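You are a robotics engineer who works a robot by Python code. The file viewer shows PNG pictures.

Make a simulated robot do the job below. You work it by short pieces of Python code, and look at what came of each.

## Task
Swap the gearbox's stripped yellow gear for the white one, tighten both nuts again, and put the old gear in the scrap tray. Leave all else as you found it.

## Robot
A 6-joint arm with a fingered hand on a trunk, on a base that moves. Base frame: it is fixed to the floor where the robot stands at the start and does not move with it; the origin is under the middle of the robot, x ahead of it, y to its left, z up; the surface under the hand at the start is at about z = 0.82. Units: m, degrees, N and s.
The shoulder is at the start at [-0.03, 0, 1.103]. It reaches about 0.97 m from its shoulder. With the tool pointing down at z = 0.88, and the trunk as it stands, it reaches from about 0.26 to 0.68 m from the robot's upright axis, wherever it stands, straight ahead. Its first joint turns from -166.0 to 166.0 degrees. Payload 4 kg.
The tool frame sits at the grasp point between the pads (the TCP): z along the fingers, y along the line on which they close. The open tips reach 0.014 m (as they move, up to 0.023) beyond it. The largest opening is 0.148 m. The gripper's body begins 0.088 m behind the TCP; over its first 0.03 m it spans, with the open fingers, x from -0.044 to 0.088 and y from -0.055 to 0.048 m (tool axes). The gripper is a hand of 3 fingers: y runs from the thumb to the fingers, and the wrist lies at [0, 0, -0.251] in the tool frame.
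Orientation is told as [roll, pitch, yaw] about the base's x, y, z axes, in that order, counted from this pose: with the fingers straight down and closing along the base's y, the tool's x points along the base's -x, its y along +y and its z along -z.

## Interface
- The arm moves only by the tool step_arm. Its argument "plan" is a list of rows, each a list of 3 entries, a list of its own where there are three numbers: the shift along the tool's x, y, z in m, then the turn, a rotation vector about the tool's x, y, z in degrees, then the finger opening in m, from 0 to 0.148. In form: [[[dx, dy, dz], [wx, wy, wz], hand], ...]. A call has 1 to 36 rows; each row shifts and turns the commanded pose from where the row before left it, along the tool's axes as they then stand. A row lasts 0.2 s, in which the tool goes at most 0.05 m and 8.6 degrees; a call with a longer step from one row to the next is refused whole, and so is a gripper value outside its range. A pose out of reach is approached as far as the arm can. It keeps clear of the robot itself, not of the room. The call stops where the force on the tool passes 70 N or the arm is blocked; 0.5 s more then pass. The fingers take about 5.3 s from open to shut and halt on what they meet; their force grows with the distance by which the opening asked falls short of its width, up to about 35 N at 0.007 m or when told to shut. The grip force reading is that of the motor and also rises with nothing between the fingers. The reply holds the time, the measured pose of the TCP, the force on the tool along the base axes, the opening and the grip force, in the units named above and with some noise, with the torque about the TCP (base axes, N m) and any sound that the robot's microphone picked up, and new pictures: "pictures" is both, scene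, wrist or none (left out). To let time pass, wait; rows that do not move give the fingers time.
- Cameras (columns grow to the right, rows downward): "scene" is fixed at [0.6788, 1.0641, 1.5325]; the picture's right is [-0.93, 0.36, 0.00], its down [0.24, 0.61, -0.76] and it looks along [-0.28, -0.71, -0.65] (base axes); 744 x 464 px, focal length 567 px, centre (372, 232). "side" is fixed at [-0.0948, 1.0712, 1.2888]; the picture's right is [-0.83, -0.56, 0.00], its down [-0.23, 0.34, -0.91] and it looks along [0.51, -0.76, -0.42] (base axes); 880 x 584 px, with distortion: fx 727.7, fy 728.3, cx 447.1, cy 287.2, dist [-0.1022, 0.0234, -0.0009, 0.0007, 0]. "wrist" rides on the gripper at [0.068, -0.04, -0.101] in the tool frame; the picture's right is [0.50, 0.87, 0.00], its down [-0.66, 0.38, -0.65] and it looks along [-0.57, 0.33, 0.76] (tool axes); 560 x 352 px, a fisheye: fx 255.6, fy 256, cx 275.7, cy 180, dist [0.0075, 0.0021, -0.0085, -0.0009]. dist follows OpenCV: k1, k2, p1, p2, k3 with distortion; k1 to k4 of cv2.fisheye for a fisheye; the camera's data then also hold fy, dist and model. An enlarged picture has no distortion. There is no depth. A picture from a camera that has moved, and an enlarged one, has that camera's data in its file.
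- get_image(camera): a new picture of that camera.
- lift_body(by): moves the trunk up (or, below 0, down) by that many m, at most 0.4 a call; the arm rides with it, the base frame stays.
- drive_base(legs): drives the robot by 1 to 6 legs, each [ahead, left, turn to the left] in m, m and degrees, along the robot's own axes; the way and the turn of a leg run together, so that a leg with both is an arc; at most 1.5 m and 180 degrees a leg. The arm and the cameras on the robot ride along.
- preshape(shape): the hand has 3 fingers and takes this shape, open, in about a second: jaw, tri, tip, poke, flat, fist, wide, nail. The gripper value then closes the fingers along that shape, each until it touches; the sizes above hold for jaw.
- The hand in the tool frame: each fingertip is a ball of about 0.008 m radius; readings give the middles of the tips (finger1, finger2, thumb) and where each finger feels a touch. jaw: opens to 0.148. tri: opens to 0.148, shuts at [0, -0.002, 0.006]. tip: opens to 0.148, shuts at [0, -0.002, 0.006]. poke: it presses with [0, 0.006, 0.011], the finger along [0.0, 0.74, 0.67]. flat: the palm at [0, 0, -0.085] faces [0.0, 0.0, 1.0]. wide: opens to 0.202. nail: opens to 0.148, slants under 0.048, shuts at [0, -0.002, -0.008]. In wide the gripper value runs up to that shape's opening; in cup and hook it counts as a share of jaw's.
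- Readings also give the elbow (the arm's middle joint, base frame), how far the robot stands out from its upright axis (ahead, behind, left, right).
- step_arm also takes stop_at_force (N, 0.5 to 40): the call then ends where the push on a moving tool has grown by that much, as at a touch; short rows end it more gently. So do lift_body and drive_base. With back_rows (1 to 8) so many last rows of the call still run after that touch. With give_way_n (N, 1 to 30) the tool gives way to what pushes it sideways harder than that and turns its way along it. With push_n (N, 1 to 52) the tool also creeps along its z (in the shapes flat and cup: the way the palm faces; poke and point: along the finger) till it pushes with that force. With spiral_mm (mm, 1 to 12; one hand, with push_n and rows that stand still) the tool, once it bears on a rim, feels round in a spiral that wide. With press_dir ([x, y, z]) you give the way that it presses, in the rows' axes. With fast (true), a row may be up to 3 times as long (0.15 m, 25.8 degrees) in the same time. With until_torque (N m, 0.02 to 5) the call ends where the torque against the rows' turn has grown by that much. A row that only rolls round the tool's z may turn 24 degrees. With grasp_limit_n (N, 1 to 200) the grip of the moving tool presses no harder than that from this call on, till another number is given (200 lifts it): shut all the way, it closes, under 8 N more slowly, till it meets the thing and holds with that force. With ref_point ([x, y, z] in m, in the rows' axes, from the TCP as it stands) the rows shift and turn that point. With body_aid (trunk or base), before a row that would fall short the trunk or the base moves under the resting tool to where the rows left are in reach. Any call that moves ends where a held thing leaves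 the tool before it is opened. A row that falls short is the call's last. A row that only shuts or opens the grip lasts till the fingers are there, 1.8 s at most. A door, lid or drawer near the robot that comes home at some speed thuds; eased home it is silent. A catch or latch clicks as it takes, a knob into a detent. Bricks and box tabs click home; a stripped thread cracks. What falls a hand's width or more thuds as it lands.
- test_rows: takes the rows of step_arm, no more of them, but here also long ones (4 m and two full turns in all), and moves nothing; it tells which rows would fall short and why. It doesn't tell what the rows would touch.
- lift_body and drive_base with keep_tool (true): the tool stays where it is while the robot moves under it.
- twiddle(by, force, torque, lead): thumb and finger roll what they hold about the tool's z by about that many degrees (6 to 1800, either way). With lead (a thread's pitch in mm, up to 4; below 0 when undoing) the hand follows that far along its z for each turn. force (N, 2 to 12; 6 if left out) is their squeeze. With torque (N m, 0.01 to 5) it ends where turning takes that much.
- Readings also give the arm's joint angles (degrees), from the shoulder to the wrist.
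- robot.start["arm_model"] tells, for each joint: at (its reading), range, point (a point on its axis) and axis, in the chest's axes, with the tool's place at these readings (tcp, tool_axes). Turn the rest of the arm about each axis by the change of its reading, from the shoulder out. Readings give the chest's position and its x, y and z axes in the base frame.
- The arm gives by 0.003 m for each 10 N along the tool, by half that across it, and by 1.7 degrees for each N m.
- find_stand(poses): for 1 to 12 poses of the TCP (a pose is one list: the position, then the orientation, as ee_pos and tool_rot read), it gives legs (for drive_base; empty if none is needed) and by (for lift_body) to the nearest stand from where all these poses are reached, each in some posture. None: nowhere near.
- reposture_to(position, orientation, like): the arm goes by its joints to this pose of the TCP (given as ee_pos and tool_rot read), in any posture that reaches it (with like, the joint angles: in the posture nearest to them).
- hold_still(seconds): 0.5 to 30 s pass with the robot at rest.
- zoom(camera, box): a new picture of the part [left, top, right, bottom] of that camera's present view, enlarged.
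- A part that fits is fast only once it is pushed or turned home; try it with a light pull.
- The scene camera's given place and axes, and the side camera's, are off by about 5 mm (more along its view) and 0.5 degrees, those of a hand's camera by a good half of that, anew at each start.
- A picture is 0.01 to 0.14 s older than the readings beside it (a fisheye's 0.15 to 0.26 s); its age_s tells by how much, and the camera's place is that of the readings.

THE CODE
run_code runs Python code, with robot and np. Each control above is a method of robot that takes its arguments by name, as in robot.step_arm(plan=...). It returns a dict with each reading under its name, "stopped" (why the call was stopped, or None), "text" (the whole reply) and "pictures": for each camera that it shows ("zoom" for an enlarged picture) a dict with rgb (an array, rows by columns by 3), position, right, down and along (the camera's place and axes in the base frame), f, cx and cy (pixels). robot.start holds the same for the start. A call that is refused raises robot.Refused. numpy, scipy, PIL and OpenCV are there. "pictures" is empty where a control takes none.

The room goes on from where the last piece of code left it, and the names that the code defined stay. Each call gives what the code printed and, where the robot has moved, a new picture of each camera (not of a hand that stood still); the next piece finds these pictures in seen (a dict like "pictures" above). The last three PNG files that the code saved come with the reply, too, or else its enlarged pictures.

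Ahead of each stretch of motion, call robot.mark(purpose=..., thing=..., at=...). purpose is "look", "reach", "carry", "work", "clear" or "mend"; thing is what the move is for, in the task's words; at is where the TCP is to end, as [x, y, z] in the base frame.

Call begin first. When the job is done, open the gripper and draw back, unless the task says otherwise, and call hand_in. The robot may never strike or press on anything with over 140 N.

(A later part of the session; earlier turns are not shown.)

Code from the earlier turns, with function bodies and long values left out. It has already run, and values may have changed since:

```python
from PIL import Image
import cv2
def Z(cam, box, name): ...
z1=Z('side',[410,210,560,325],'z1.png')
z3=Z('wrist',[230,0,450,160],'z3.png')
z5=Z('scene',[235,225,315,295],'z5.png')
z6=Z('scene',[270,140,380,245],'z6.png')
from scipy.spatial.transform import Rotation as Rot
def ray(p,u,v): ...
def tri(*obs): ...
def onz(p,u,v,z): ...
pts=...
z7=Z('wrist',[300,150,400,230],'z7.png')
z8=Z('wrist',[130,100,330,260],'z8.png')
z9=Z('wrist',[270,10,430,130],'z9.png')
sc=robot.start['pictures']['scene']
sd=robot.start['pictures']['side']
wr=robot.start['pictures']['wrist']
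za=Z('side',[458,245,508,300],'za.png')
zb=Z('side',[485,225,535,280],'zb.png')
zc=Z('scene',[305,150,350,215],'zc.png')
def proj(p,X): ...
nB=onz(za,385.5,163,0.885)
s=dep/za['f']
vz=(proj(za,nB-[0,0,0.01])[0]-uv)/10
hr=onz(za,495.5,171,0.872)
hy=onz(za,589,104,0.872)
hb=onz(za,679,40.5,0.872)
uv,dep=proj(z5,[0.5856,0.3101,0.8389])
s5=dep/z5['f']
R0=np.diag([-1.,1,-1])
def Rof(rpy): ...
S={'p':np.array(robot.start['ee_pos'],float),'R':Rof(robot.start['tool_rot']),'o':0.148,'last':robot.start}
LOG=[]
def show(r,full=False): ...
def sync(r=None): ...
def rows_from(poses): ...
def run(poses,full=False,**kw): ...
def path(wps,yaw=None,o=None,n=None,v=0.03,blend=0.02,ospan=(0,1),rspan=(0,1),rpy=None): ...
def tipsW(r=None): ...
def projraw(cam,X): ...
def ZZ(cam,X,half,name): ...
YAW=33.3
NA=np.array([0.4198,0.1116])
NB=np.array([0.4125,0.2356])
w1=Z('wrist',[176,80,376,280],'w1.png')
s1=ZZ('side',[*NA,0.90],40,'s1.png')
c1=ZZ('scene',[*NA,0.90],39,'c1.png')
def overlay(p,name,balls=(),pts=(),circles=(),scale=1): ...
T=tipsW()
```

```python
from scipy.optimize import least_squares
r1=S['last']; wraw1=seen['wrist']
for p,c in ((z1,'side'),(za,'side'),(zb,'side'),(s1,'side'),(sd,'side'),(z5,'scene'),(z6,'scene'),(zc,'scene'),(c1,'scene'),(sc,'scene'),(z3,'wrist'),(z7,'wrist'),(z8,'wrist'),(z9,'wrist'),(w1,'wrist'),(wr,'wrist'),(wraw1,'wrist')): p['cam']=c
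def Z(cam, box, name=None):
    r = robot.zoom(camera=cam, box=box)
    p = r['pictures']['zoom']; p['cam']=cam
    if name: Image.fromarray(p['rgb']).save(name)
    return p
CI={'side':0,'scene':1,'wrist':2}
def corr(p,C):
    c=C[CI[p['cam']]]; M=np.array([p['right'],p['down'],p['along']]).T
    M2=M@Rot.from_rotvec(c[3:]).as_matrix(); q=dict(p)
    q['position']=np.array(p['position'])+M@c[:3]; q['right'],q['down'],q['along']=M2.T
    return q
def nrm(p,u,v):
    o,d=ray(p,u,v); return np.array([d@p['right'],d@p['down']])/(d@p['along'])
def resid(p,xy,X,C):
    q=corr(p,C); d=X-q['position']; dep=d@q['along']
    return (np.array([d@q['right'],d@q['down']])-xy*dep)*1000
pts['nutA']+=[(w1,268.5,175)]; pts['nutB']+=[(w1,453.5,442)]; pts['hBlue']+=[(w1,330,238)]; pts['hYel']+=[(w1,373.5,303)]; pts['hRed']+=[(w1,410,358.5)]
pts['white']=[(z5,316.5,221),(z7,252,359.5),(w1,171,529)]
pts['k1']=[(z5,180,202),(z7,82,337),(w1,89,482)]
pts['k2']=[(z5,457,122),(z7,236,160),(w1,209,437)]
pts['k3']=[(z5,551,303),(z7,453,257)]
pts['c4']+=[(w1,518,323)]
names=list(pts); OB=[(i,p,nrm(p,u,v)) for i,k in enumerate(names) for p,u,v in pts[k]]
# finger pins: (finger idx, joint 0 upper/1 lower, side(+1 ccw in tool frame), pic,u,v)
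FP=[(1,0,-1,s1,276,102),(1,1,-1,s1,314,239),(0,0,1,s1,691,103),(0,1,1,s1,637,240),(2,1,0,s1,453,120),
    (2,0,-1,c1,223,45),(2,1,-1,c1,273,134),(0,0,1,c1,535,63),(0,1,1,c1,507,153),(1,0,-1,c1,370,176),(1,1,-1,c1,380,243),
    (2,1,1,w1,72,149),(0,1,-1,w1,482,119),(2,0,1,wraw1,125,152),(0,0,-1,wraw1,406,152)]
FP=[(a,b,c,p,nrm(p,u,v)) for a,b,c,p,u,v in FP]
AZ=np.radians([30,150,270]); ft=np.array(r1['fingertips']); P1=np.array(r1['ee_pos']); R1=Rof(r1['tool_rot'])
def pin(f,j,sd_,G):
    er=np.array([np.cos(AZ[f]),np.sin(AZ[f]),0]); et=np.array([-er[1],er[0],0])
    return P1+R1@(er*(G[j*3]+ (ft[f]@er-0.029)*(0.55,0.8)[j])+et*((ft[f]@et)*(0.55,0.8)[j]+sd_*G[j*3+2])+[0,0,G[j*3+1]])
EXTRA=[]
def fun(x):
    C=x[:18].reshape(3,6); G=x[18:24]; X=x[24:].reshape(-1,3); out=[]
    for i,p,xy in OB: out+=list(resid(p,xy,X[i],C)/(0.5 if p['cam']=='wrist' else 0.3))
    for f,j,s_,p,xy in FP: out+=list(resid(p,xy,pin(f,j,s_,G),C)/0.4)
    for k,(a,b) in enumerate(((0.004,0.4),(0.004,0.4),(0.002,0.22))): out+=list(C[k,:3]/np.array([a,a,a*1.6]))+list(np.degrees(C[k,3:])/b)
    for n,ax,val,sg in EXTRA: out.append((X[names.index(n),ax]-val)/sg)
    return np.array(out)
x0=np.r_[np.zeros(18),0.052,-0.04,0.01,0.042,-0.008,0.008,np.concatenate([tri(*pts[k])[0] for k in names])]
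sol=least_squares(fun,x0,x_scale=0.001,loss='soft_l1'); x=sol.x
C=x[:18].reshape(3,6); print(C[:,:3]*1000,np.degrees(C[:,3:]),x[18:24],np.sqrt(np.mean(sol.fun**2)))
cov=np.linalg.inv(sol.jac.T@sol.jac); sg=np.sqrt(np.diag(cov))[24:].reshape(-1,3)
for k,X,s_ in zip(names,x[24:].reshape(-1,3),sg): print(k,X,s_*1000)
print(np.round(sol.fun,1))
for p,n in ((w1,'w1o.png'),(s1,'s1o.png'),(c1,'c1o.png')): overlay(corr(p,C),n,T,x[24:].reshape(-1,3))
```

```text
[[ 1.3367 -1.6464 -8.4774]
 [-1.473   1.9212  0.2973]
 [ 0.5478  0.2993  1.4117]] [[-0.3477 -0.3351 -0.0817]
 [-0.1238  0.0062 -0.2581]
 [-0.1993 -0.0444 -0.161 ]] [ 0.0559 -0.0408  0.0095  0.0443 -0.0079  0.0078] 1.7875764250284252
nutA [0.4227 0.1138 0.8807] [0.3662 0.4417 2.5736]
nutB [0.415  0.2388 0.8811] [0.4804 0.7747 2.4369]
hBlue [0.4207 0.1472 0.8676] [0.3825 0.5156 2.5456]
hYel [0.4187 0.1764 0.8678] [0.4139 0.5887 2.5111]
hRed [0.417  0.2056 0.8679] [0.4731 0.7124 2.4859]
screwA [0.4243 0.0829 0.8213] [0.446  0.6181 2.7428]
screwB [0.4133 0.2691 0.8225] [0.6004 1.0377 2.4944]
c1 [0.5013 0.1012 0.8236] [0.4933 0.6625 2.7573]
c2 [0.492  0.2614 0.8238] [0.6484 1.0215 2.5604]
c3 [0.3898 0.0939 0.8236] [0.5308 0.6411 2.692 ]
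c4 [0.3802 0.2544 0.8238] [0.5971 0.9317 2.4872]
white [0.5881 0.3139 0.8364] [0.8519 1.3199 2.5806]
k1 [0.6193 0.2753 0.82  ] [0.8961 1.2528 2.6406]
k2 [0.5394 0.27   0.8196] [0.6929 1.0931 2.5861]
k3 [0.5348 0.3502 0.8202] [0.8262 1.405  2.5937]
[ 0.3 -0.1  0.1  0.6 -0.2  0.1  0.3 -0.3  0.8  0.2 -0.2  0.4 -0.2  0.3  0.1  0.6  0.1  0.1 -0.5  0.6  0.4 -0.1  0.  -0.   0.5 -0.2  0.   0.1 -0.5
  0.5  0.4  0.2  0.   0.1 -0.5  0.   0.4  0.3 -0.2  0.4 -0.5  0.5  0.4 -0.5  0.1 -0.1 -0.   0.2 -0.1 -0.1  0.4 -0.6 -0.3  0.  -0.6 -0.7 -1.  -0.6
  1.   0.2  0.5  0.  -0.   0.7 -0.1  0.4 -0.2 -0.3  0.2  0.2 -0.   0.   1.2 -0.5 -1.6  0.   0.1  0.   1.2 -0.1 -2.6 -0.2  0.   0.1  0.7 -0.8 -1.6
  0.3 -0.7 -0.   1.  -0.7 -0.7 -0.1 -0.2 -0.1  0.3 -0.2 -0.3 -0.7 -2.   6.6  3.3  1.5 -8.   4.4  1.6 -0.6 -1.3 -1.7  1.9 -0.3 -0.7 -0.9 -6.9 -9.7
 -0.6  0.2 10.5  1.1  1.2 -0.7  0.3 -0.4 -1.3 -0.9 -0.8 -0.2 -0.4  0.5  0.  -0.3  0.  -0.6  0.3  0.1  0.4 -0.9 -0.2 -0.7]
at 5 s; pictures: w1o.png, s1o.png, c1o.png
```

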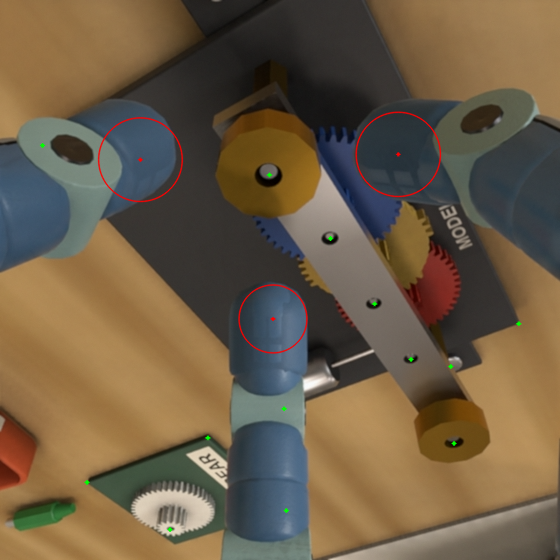

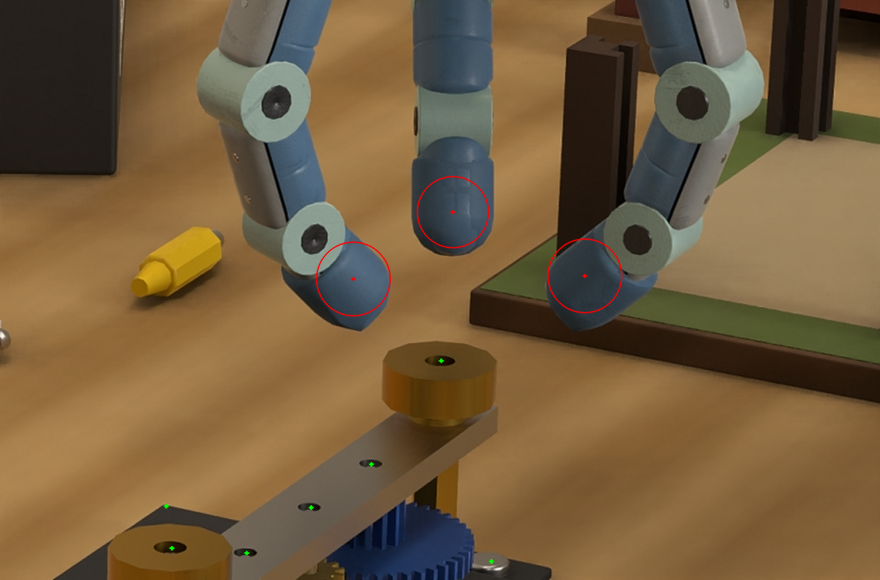

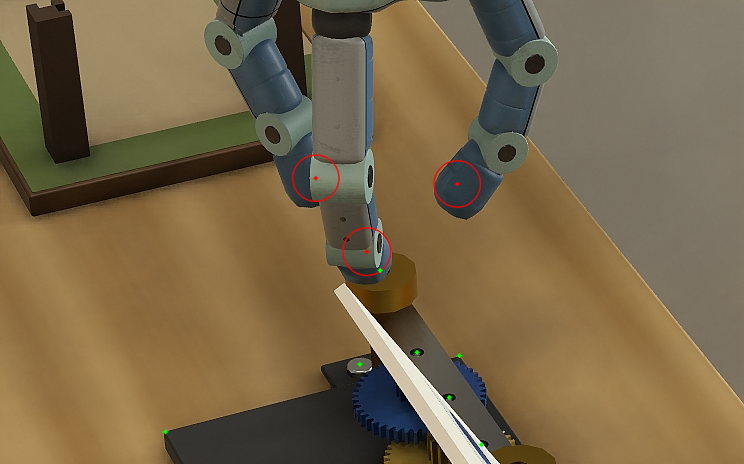

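```python
EXTRA[:]=[(n,2,0.828,0.001) for n in ('c1','c2','c3','c4')]+[(n,2,0.823,0.001) for n in ('k1','k2','k3')]
sol=least_squares(fun,x,x_scale=0.001,loss='soft_l1'); x=sol.x
C=x[:18].reshape(3,6); print(C[:,:3]*1000,np.degrees(C[:,3:]),x[18:24])
PT=dict(zip(names,x[24:].reshape(-1,3)))
for k in PT: print(k,PT[k])
NA=PT['nutA'][:2].copy(); NB=PT['nutB'][:2].copy()
robot.mark(purpose='reach',thing='first nut',at=[*NA,0.887])
r=run(path([[*NA,0.902],[*NA,0.888]],o=0.034,n=6),stop_at_force=6)
print(tipsW())
def look(X=None,half=30,tag='',wb=[196,80,356,240]):
    X=np.array(S['last']['ee_pos'])-[0,0,0.012] if X is None else X
    return Z('wrist',wb,'w%s.png'%tag),ZZ('side',X,half,'s%s.png'%tag),ZZ('scene',X,half,'c%s.png'%tag)
w2,s2,c2=look()
```

```text
[[ 1.2553 -2.4926 -7.8929]
 [-1.5134  1.6962 -0.0061]
 [ 0.6168  2.8235 -0.9729]] [[-0.2105 -0.3181 -0.1186]
 [ 0.0221 -0.0039 -0.2399]
 [-0.129  -0.0702 -0.1828]] [ 0.0558 -0.0444  0.0094  0.0442 -0.0116  0.0078]
nutA [0.4227 0.1137 0.8846]
nutB [0.415  0.2385 0.8846]
hBlue [0.4207 0.147  0.8714]
hYel [0.4187 0.1761 0.8716]
hRed [0.4171 0.2053 0.8716]
screwA [0.4243 0.0828 0.8254]
screwB [0.4133 0.2687 0.8261]
c1 [0.5012 0.1011 0.8277]
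c2 [0.4919 0.2611 0.8275]
c3 [0.3898 0.0938 0.8277]
c4 [0.3803 0.254  0.8275]
white [0.5878 0.3134 0.8398]
k1 [0.619  0.2748 0.8235]
k2 [0.5392 0.2696 0.8232]
k3 [0.5346 0.3497 0.8235]
{'stopped': None, 'time_s': 6.5, 'ee_pos': [0.4248, 0.1131, 0.8872], 'tool_rot': [0.0, 0.0, 33.1], 'wrist_force': [0.2, -0.9, -0.3], 'moment': [-0.01, -0.02, 0.02], 'opening': 0.0327, 'grasp_force': 0.0, 'fingertips': [[0.0215, 0.0118, 0.006], [-0.021, 0.0125, 0.0054], [-0.0006, -0.0244, 0.0064]], "joints allow a turn about the tool's z of": [280.0, -60.0]}
[[0.4003 0.1112 0.8812]
 [0.4356 0.135  0.8818]
 [0.4386 0.093  0.8808]]
at 6 s; pictures: scene, wrist, side, w.png, s.png, c.png
```

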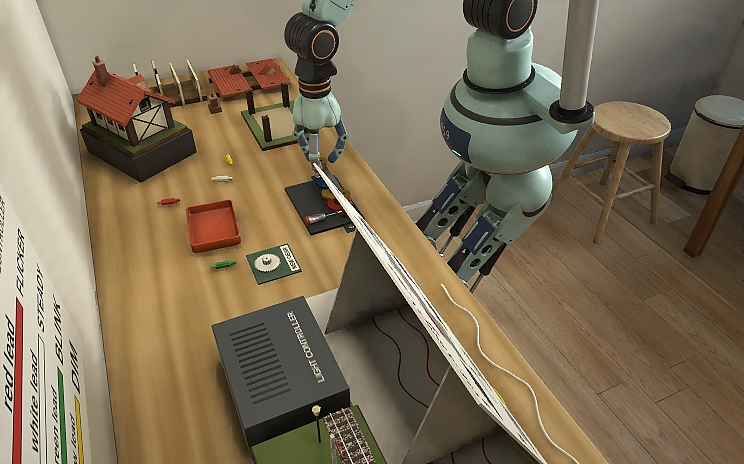

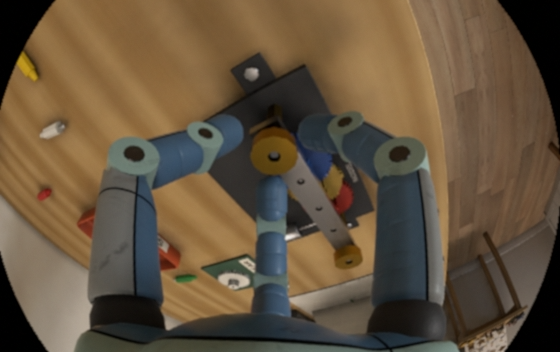

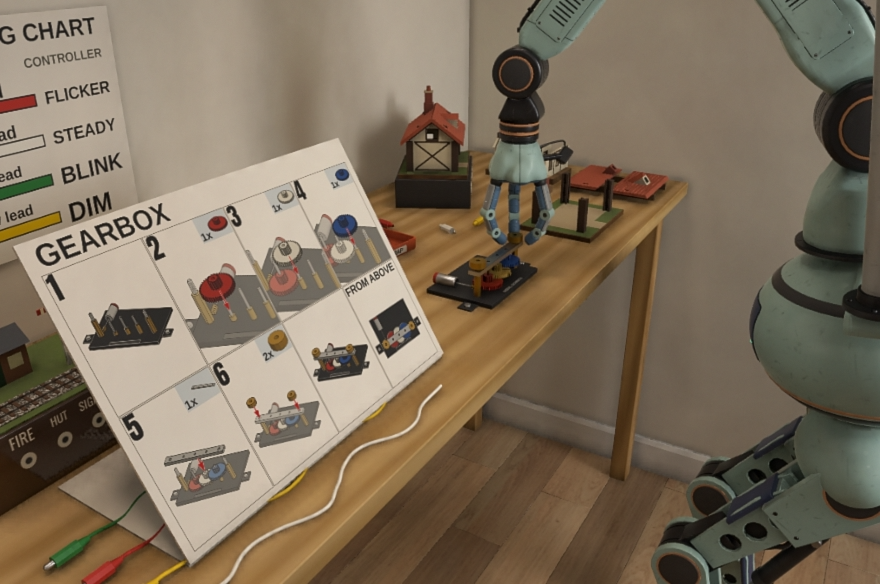

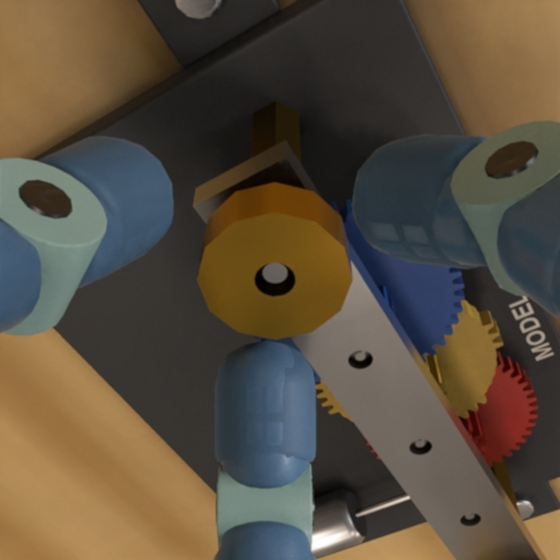

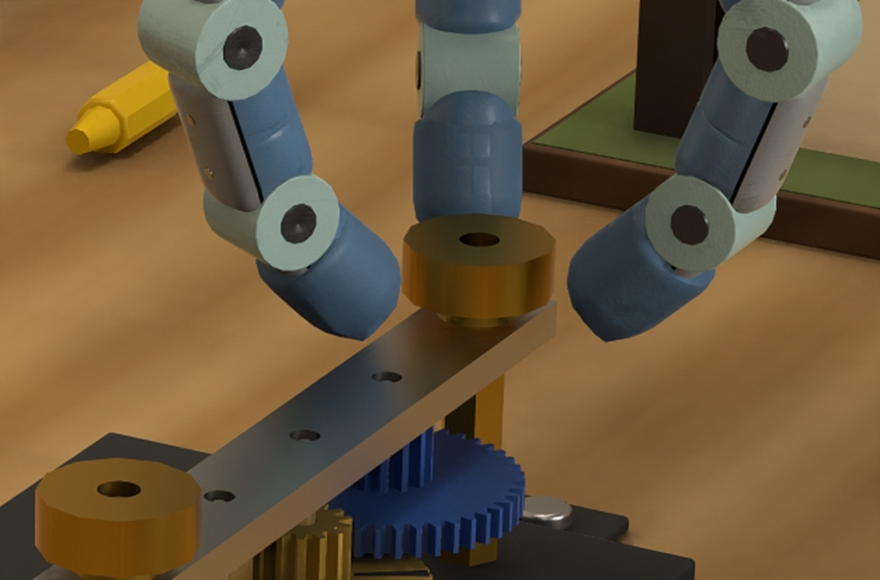

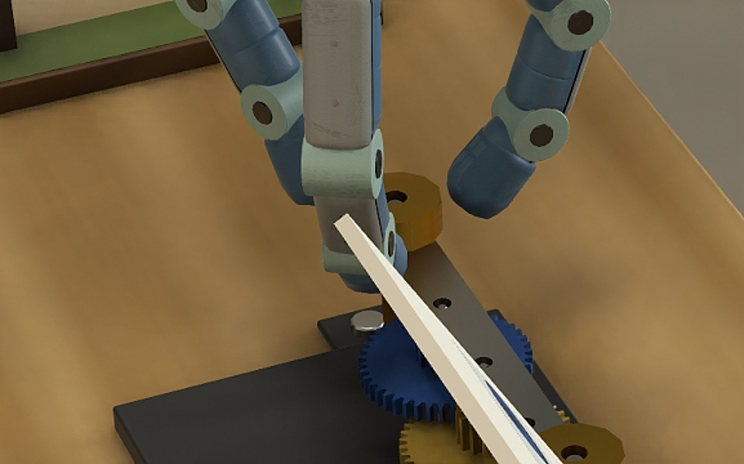

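```python
r=robot.get_image(camera='wrist'); print(r.keys(), r['text'])
PP=[]
for i in range(8):
    p=robot.get_image(camera='wrist')['pictures']['wrist']; PP.append(np.r_[p['position'],p['along'],p['right']])
print(np.array(PP))
print(onz(corr(w2,C),275,279,0.8846), onz(corr(s2,C),479.5,239,0.8846))
```

```text
dict_keys(['stopped', 'text', 'taken', 'pictures']) taken
[[ 0.3868  0.0428  0.989   0.2934  0.5828 -0.7578 -0.8929  0.4504  0.0006]
 [ 0.3868  0.0428  0.989   0.2934  0.5828 -0.7578 -0.8929  0.4504  0.0006]
 [ 0.3868  0.0428  0.989   0.2934  0.5828 -0.7578 -0.8929  0.4504  0.0006]
 [ 0.3868  0.0428  0.989   0.2934  0.5828 -0.7578 -0.8929  0.4504  0.0006]
 [ 0.3868  0.0428  0.989   0.2934  0.5828 -0.7578 -0.8929  0.4504  0.0006]
 [ 0.3868  0.0428  0.989   0.2934  0.5828 -0.7578 -0.8929  0.4504  0.0006]
 [ 0.3868  0.0428  0.989   0.2934  0.5828 -0.7578 -0.8929  0.4504  0.0006]
 [ 0.3868  0.0428  0.989   0.2934  0.5828 -0.7578 -0.8929  0.4504  0.0006]]
[0.4222 0.1127 0.8846] [0.4226 0.1141 0.8846]
at 6 s; pictures: none, as the robot has not moved
```

```python
cs1,cs2,cc1,cc2=[corr(p,C) for p in (s1,s2,c1,c2)]
A1=[tri((cs1,276,102),(cc1,370,176)),tri((cs1,314,239),(cc1,380,243)),tri((cs1,691,103),(cc1,535,63)),tri((cs1,637,240),(cc1,507,153))]
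A2=[tri((cs2,242,47),(cc2,379,164)),tri((cs2,298,223),(cc2,391,243)),tri((cs2,767,49),(cc2,581,22)),tri((cs2,690,224),(cc2,541,135))]
for a,b in zip(A1,A2): print(a,b,(b[0]-a[0])*1000)
print('tips moved (ee)',(tipsW()-T)*1000)
print('ee',(np.array(S['last']['ee_pos'])-P1)*1000,'cam',(w2['position']-w1['position'])*1000)
print(seen['wrist']['position'], w2['position'])
overlay(corr(w2,C),'wo.png',tipsW(),[PT['nutA'],PT['hBlue'],PT['hYel'],PT['hRed']],[(PT['nutA'],0.0125)],scale=1.5)
overlay(cs2,'so.png',tipsW(),[PT['nutA']],[(PT['nutA'],0.0125)])
```

```text
(array([0.4374, 0.1635, 0.9546]), [0.2, 0.2]) (array([0.4396, 0.164 , 0.929 ]), [0.0, 0.0]) [  2.2176   0.4786 -25.5632]
(array([0.4328, 0.1537, 0.9223]), [0.2, 0.2]) (array([0.4348, 0.1527, 0.897 ]), [0.2, 0.2]) [  1.988   -0.9971 -25.3487]
(array([0.3648, 0.1157, 0.9548]), [0.1, 0.1]) (array([0.3703, 0.1181, 0.929 ]), [0.0, 0.0]) [  5.5392   2.3229 -25.8447]
(array([0.3756, 0.1154, 0.9222]), [0.2, 0.2]) (array([0.3823, 0.1177, 0.8968]), [0.0, 0.0]) [  6.6998   2.2515 -25.3995]
tips moved (ee) [[  8.7097   3.6699 -23.8   ]
 [  2.5531  -1.1645 -22.7   ]
 [  2.5445   6.4014 -24.1   ]]
ee [  4.4   2.  -23.6] cam [  3.1   2.  -24.7]
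[0.3868 0.0428 0.989 ] [0.3868 0.0428 0.989 ]
at 6 s; pictures: wo.png, so.png
```

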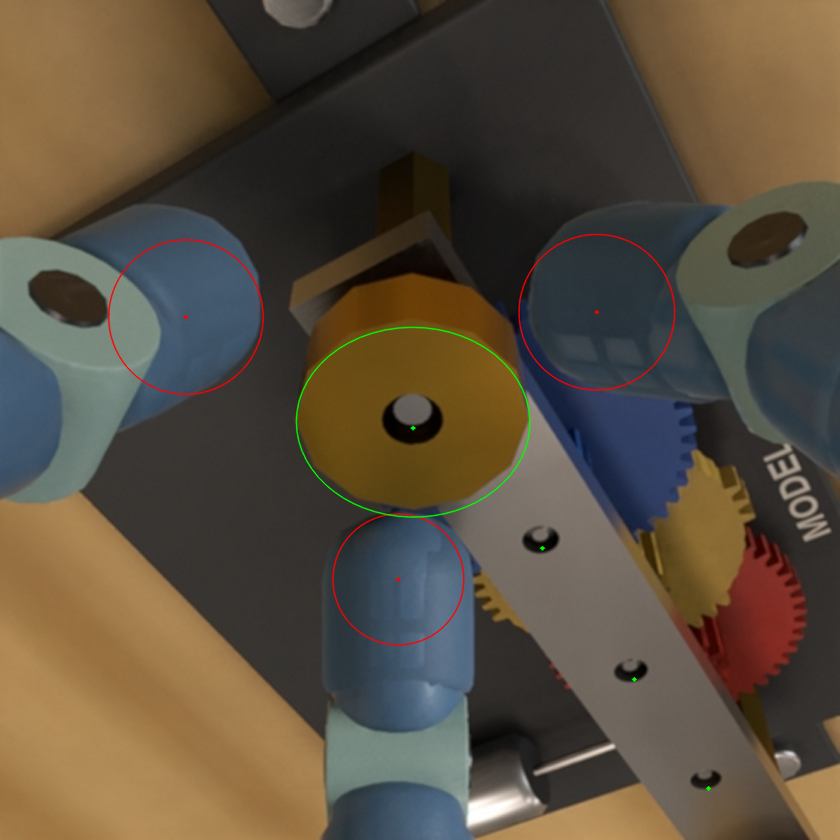

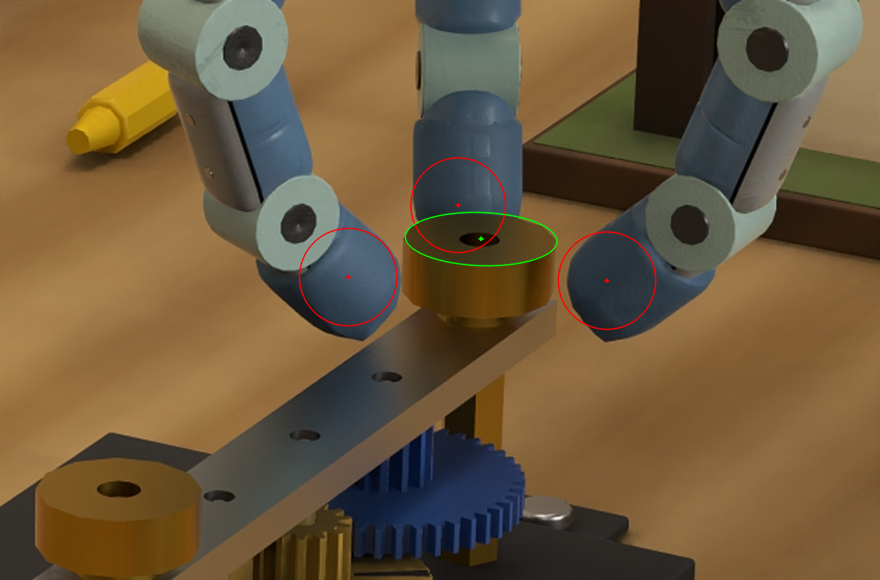

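```python
def rel(d,o=None,n=1,dyaw=0):
    o=S['o'] if o is None else o
    return [(S['p']+np.array(d)*k/n,Rot.from_euler('z',dyaw*k/n,degrees=True).as_matrix()@S['R'],o) for k in range(1,n+1)]
run(rel([-0.0012,0.0014,0],o=0.030))
robot.mark(purpose='work',thing='first nut',at=[*NA,0.889])
r=robot.twiddle(by=-720,lead=-1.0); show(r,True)
w3,s3,c3=look()
```

```text
{'stopped': None, 'time_s': 7.1, 'ee_pos': [0.4215, 0.1146, 0.8877], 'tool_rot': [0.0, -0.1, 33.1], 'wrist_force': [0.1, 0.9, -0.1], 'moment': [-0.01, -0.02, 0.04], 'opening': 0.0306, 'grasp_force': 0.1, 'fingertips': [[0.02, 0.0113, 0.0063], [-0.0208, 0.0107, 0.0059], [0.0002, -0.0235, 0.0062]], "joints allow a turn about the tool's z of": [270.0, -60.0]}
time_s: 55.8
ee_pos: [0.4229, 0.1146, 0.8896]
tool_rot: [-0.5, 0.3, 33.6]
wrist_force: [0.1, -0.8, 0.0]
mean force: [0.02, 0.06, -0.45]
moment: [0.0, -0.02, 0.03]
opening: 0.0277
grasp_force: 0.1
shape: tip
fingertips: [[0.0189, 0.0111, 0.0055], [-0.0185, 0.0106, 0.0061], [0.0003, -0.0221, 0.0058]]
joint angles: [-15.0, 24.3, 0.0, 111.5, -4.8, 36.0, -104.9]
elbow: [0.1982, 0.049, 1.399]
trunk travel left (down, up): [-0.255, 0.062]
robot x, y, heading: [-0.0002, 0.0038, 0.1]
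stands out: [0.479, 0.29, 0.359, 0.26]
chest position: [-0.0592, 0.0008, 1.1073]
chest axes: [[0.9886, 0.0, -0.1508], [0.0, 1.0, 0.0], [0.1508, 0.0, 0.9886]]
fingers rolled: -720.0
strokes: 5
at 56 s; pictures: scene, wrist, side, w.png, s.png, c.png
```

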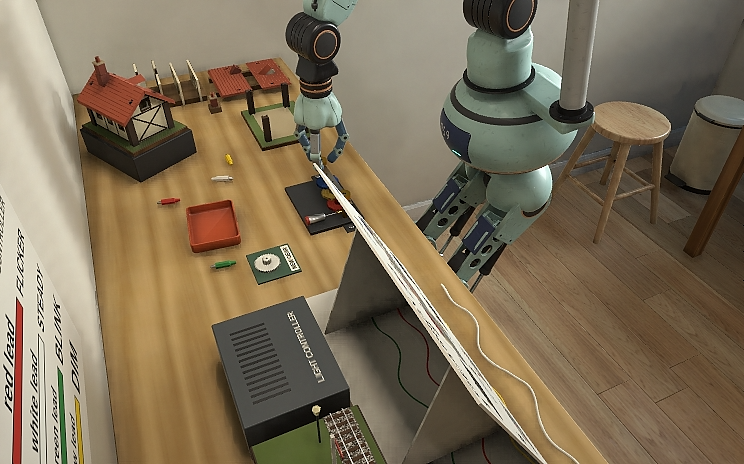

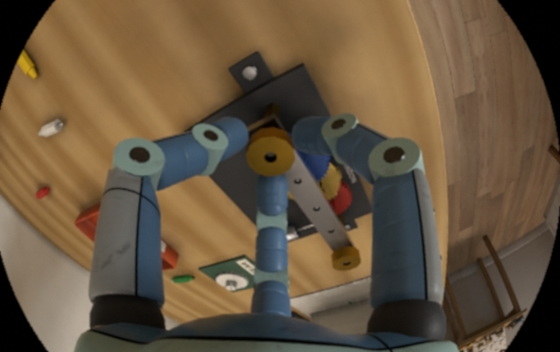

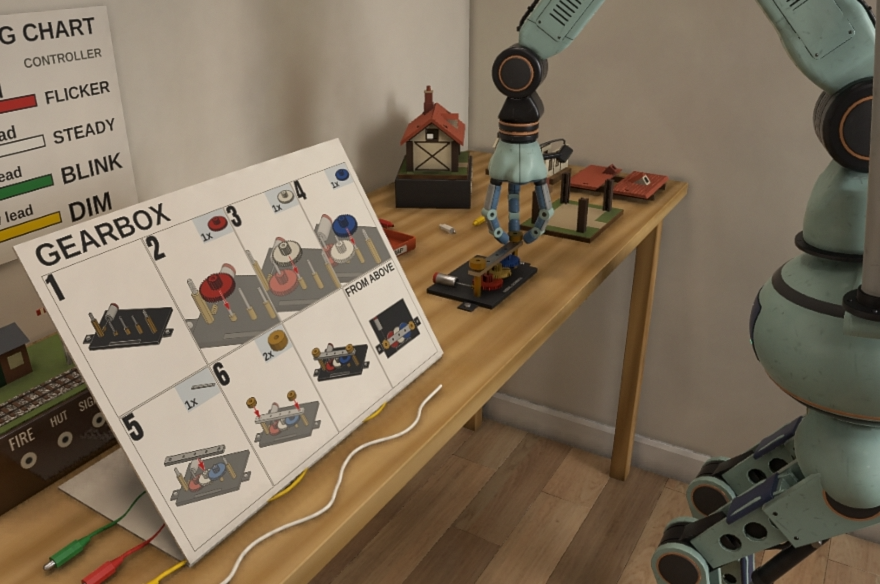

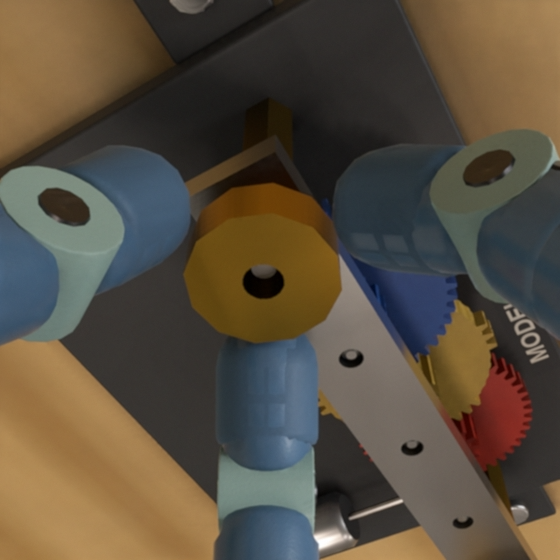

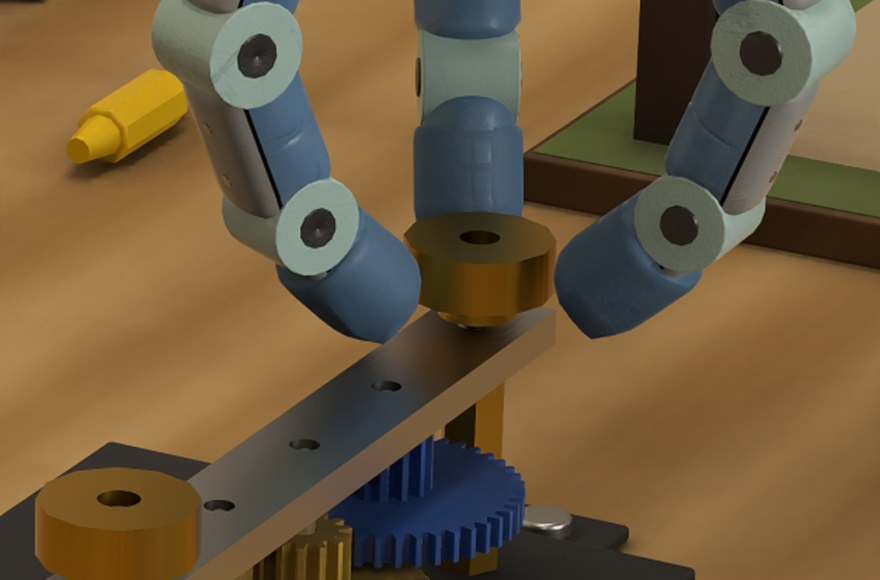

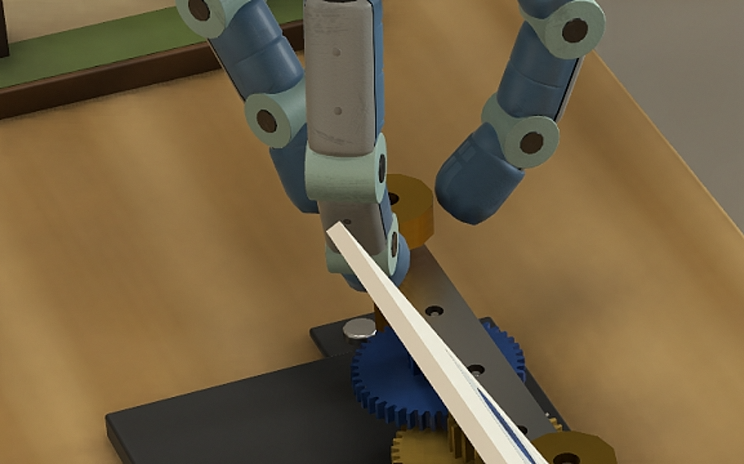

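```python
robot.mark(purpose='work',thing='first nut',at=[*NA,0.895])
r=robot.twiddle(by=-1800,lead=-1.0); show(r,True)
w4,s4,c4=look()
```

```text
time_s: 80.7
ee_pos: [0.4228, 0.1151, 0.8924]
tool_rot: [-0.2, 0.2, 73.5]
wrist_force: [-0.2, 0.7, -0.4]
moment: [0.03, -0.02, 0.0]
opening: 0.0199
grasp_force: 8.9
shape: tip
fingertips: [[0.0154, 0.0081, 0.0041], [-0.0148, 0.0086, 0.0059], [0.0003, -0.0178, 0.0066]]
touch: [[0.0104, 0.0078, 0.0056], [-0.0094, 0.0058, 0.0067], [-0.0012, -0.012, 0.0053]]
joint angles: [-14.7, 23.7, 0.0, 111.7, -4.1, 36.2, -145.6]
elbow: [0.1945, 0.0463, 1.3981]
trunk travel left (down, up): [-0.255, 0.062]
robot x, y, heading: [-0.0002, 0.0038, 0.1]
stands out: [0.484, 0.29, 0.359, 0.26]
chest position: [-0.0591, 0.0008, 1.1073]
chest axes: [[0.9886, 0.0, -0.1508], [0.0, 1.0, 0.0], [0.1508, 0.0, 0.9886]]
fingers rolled: -400.0
strokes: 3
stopped: it has come off its thread and is still held
at 81 s; pictures: scene, wrist, side, w.png, s.png, c.png
```

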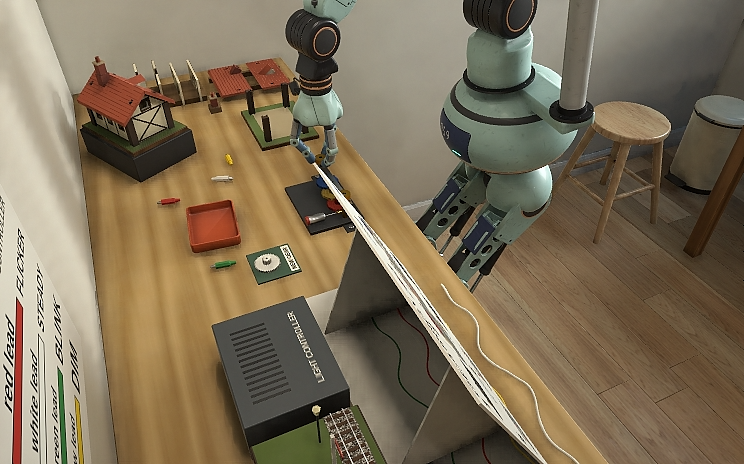

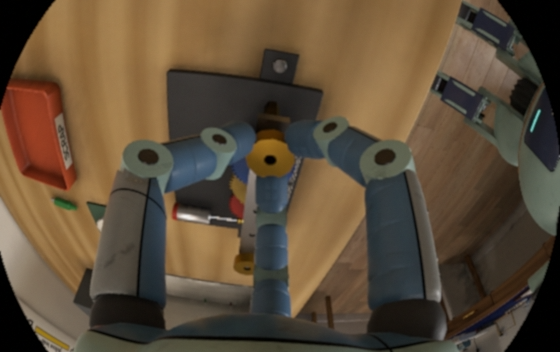

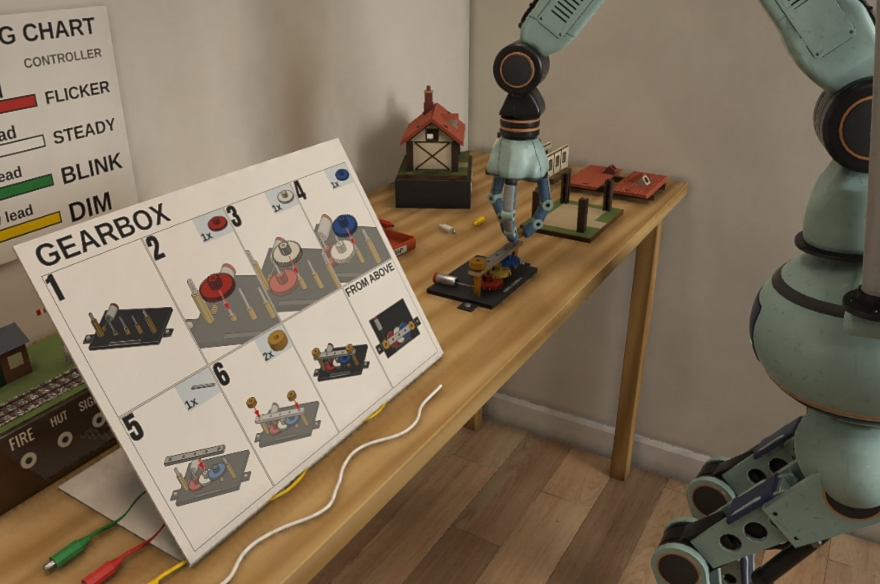

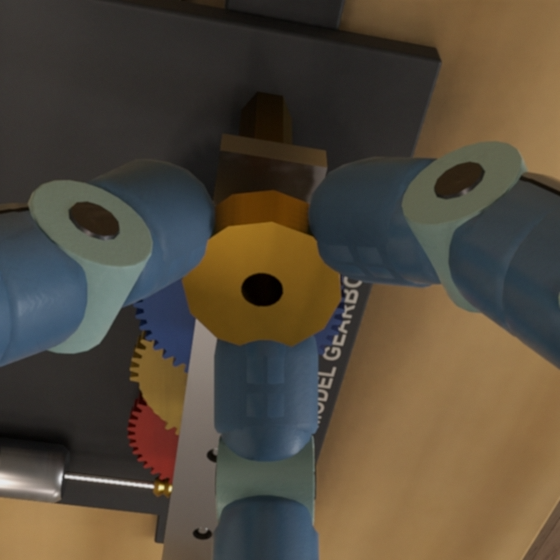

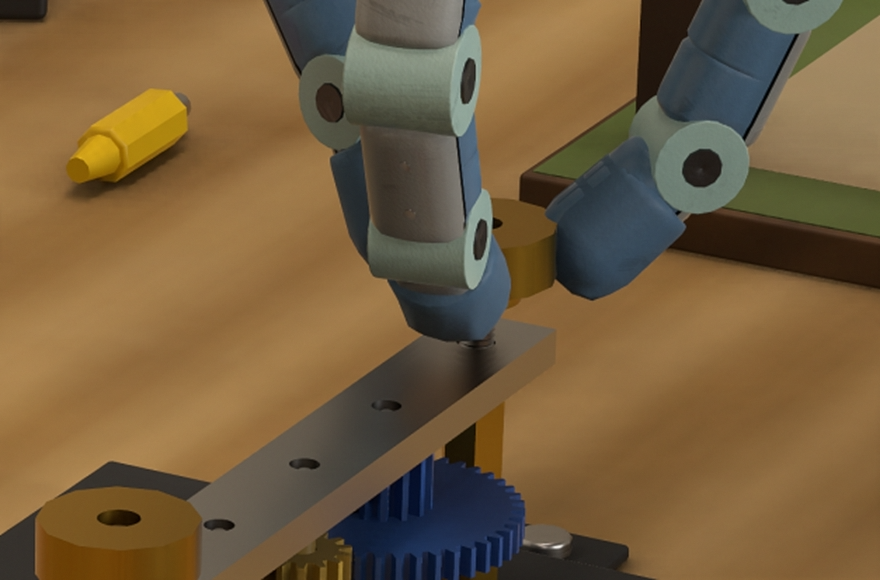

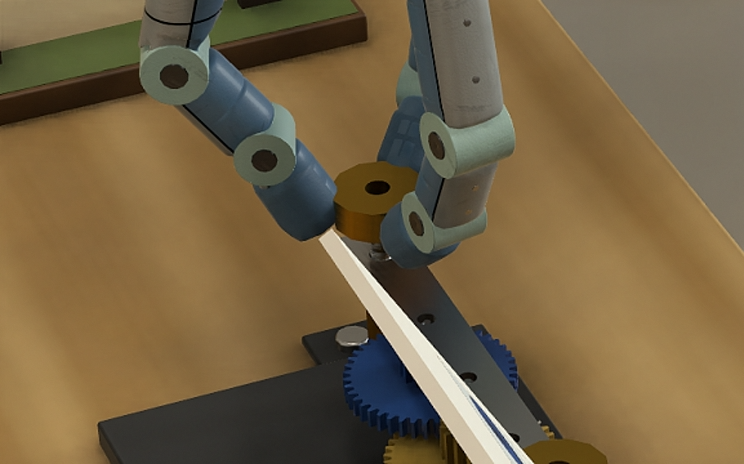

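```python
Mc=np.array([[0.5,0.866,0],[-0.6555,0.3785,-0.6535],[-0.566,0.3268,0.7569]]).T
def camtool(p,off=np.array([0.068,-0.04,-0.101])):
    M=np.array([p['right'],p['down'],p['along']]).T; R=Rot.from_matrix(M@Mc.T).as_matrix()
    return p['position']-R@off, Rot.from_matrix(R@R0).as_euler('xyz',degrees=True)
for p in (z3,w1,w2,w3,w4): print(camtool(p))
print('nut top',tri((corr(w4,C),262,289),(corr(c4,C),377,187)))
sync(); S['o']=0.0
PA=np.array([0.556,0.075]); PB=np.array([0.549,0.189])
robot.mark(purpose='carry',thing='first nut',at=[*PA,0.835])
p0=S['p'].copy()
a=[(p0+[0,0,dz],S['R'],0.0) for dz in (0.003,0.009)]
def chain(pre,*args,**kw):
    keep=dict(S); S['p'],S['R'],S['o']=pre[-1]
    out=path(*args,**kw); S.update(keep); return pre+out
r=run(chain(a,[[*p0[:2],0.925],[*PA,0.905],[*PA,0.842]],yaw=YAW,n=12,blend=0.035),grasp_limit_n=9)
w5,s5,c5=look(); print(camtool(w5))
```

```text
(array([0.4655, 0.1114, 1.0023]), array([-0.0559, -0.0514,  0.0217]))
(array([0.4186, 0.1115, 0.9127]), array([ 0.0536,  0.0319, 33.1759]))
(array([0.4216, 0.1134, 0.8879]), array([-0.007 ,  0.0866, 33.2308]))
(array([0.4214, 0.1149, 0.8905]), array([-0.428 ,  0.3354, 33.6047]))
(array([0.42  , 0.1156, 0.8958]), array([-0.2581,  0.0355, 73.4528]))
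nut top (array([0.4231, 0.1165, 0.8942]), [0.3, 0.3])
{'stopped': None, 'time_s': 83.9, 'ee_pos': [0.5542, 0.0747, 0.8436], 'tool_rot': [-0.2, 0.0, 33.3], 'wrist_force': [-0.4, 0.1, -0.4], 'moment': [0.02, 0.01, 0.01], 'opening': 0.0199, 'grasp_force': 9.2, 'fingertips': [[0.0154, 0.0081, 0.0041], [-0.0148, 0.0086, 0.0059], [0.0003, -0.0178, 0.0066]], 'touch': [[0.0103, 0.0062, 0.0065], [-0.0098, 0.0065, 0.0066], [-0.0015, -0.0123, 0.0061]], "joints allow a turn about the tool's z of": [280.0, -50.0]}
(array([0.5541, 0.0753, 0.8458]), array([-0.167 ,  0.0272, 33.3362]))
at 84 s; pictures: scene, wrist, side, w.png, s.png, c.png
```

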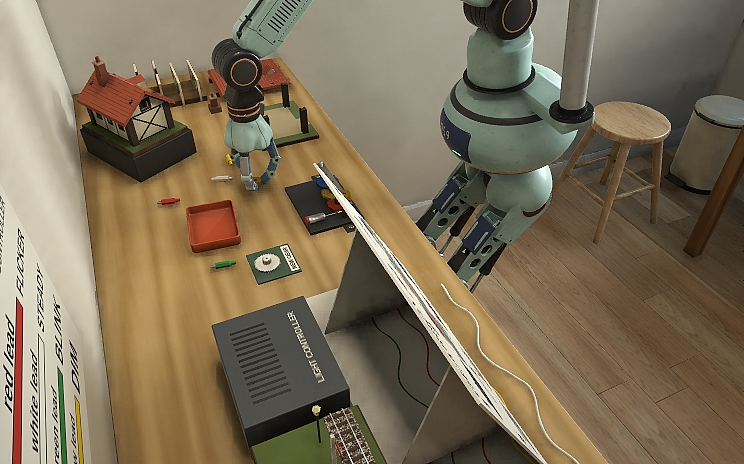

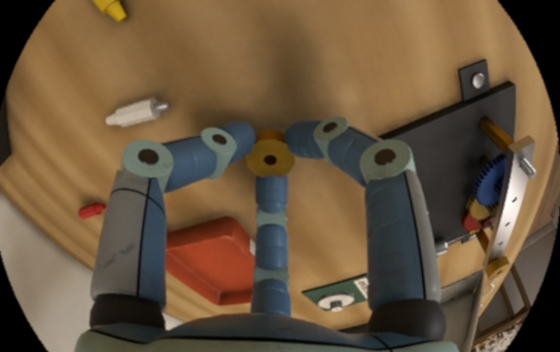

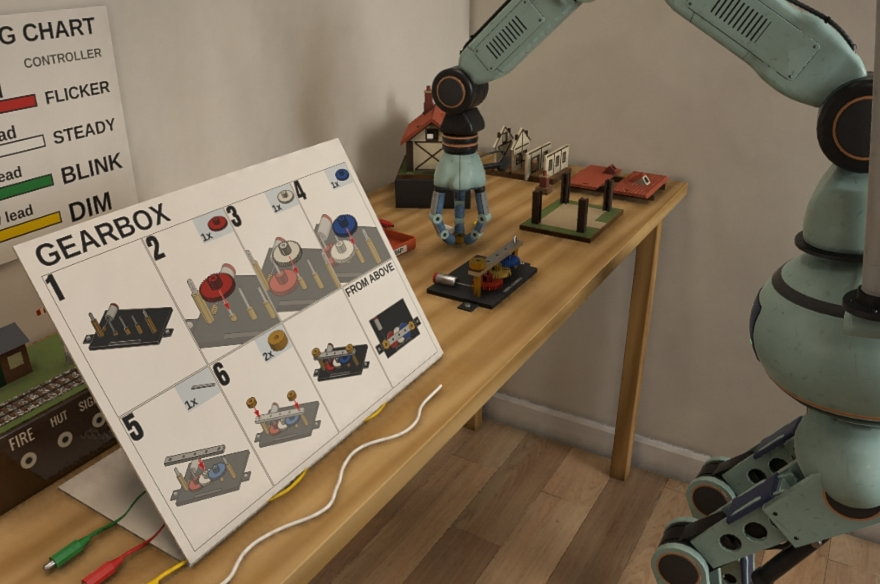

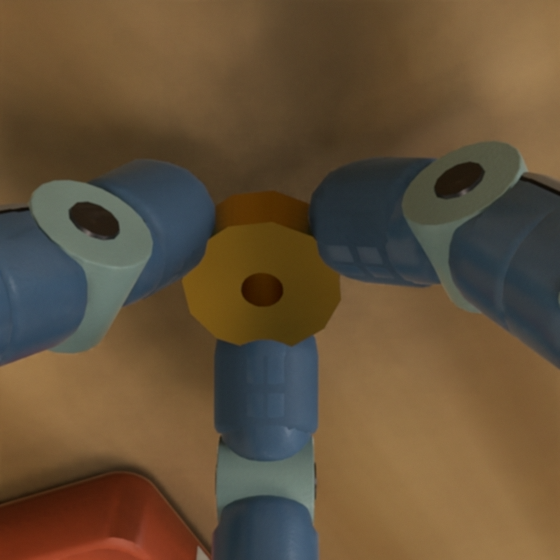

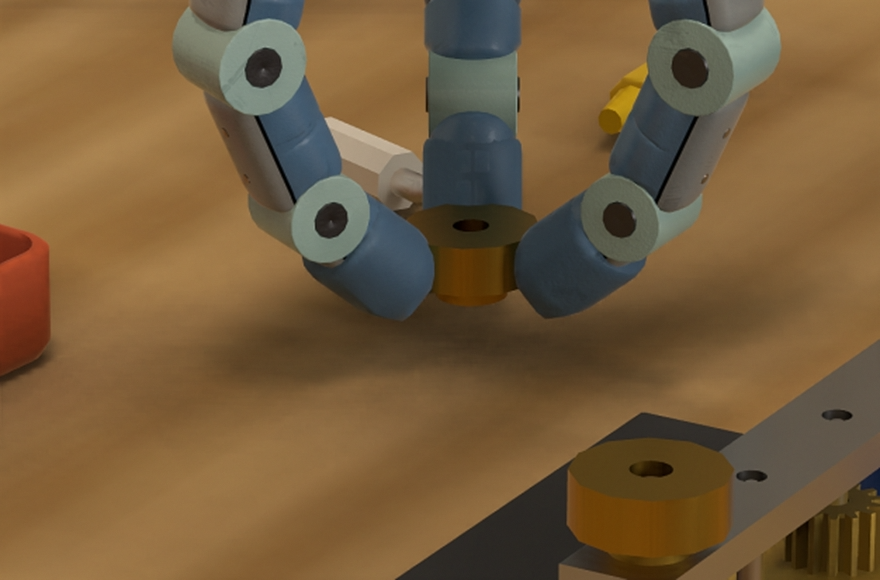

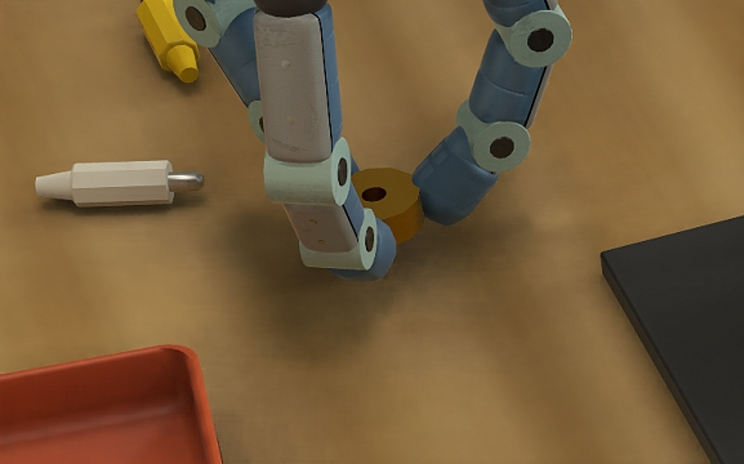

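```python
def T2(*obs): return tri(*[(corr(p,C),u,v) for p,u,v in obs])
print('nut top',T2((s5,471,225),(c5,373.5,194)),T2((s5,471,225),(c5,373.5,194),(w5,262,289)))
r=run(rel([0,0,-0.008],n=2)+[(S['p']+[0,0,-0.008-0.0012*k],S['R'],0.0) for k in range(1,7)],stop_at_force=2.5)
w6,s6,c6=look(); print(camtool(w6))
st=ZZ('side',[*NA,0.877],14,'st.png')
```

```text
nut top (array([0.5557, 0.0739, 0.8427]), [0.2, 0.2]) (array([0.5561, 0.0745, 0.8432]), [0.8, 0.4, 1.0])
{'stopped': "stopped in row 6: the force on the tool changed by as much as was asked; the commanded pose now lies on the row's line, as far along as the tool got", 'time_s': 85.5, 'ee_pos': [0.556, 0.0733, 0.8349], 'tool_rot': [-0.2, 0.0, 33.3], 'wrist_force': [0.0, -0.1, 0.1], 'moment': [0.02, -0.03, 0.03], 'opening': 0.0205, 'grasp_force': 8.7, 'fingertips': [[0.0152, 0.0085, 0.0046], [-0.0148, 0.0086, 0.0059], [-0.0002, -0.0168, 0.005]], 'touch': [[0.0088, 0.0073, 0.0057], [-0.0114, 0.0067, 0.0066], [-0.0016, -0.0118, 0.0055]], "joints allow a turn about the tool's z of": [280.0, -50.0], 'stopped in row 6': "the force on the tool changed by as much as was asked; the commanded pose now lies on the row's line, as far along as the tool got"}
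(array([0.5539, 0.0744, 0.8376]), array([-0.0901, -0.0713, 33.3957]))
at 86 s; pictures: scene, wrist, side, s.png, c.png, st.png
```

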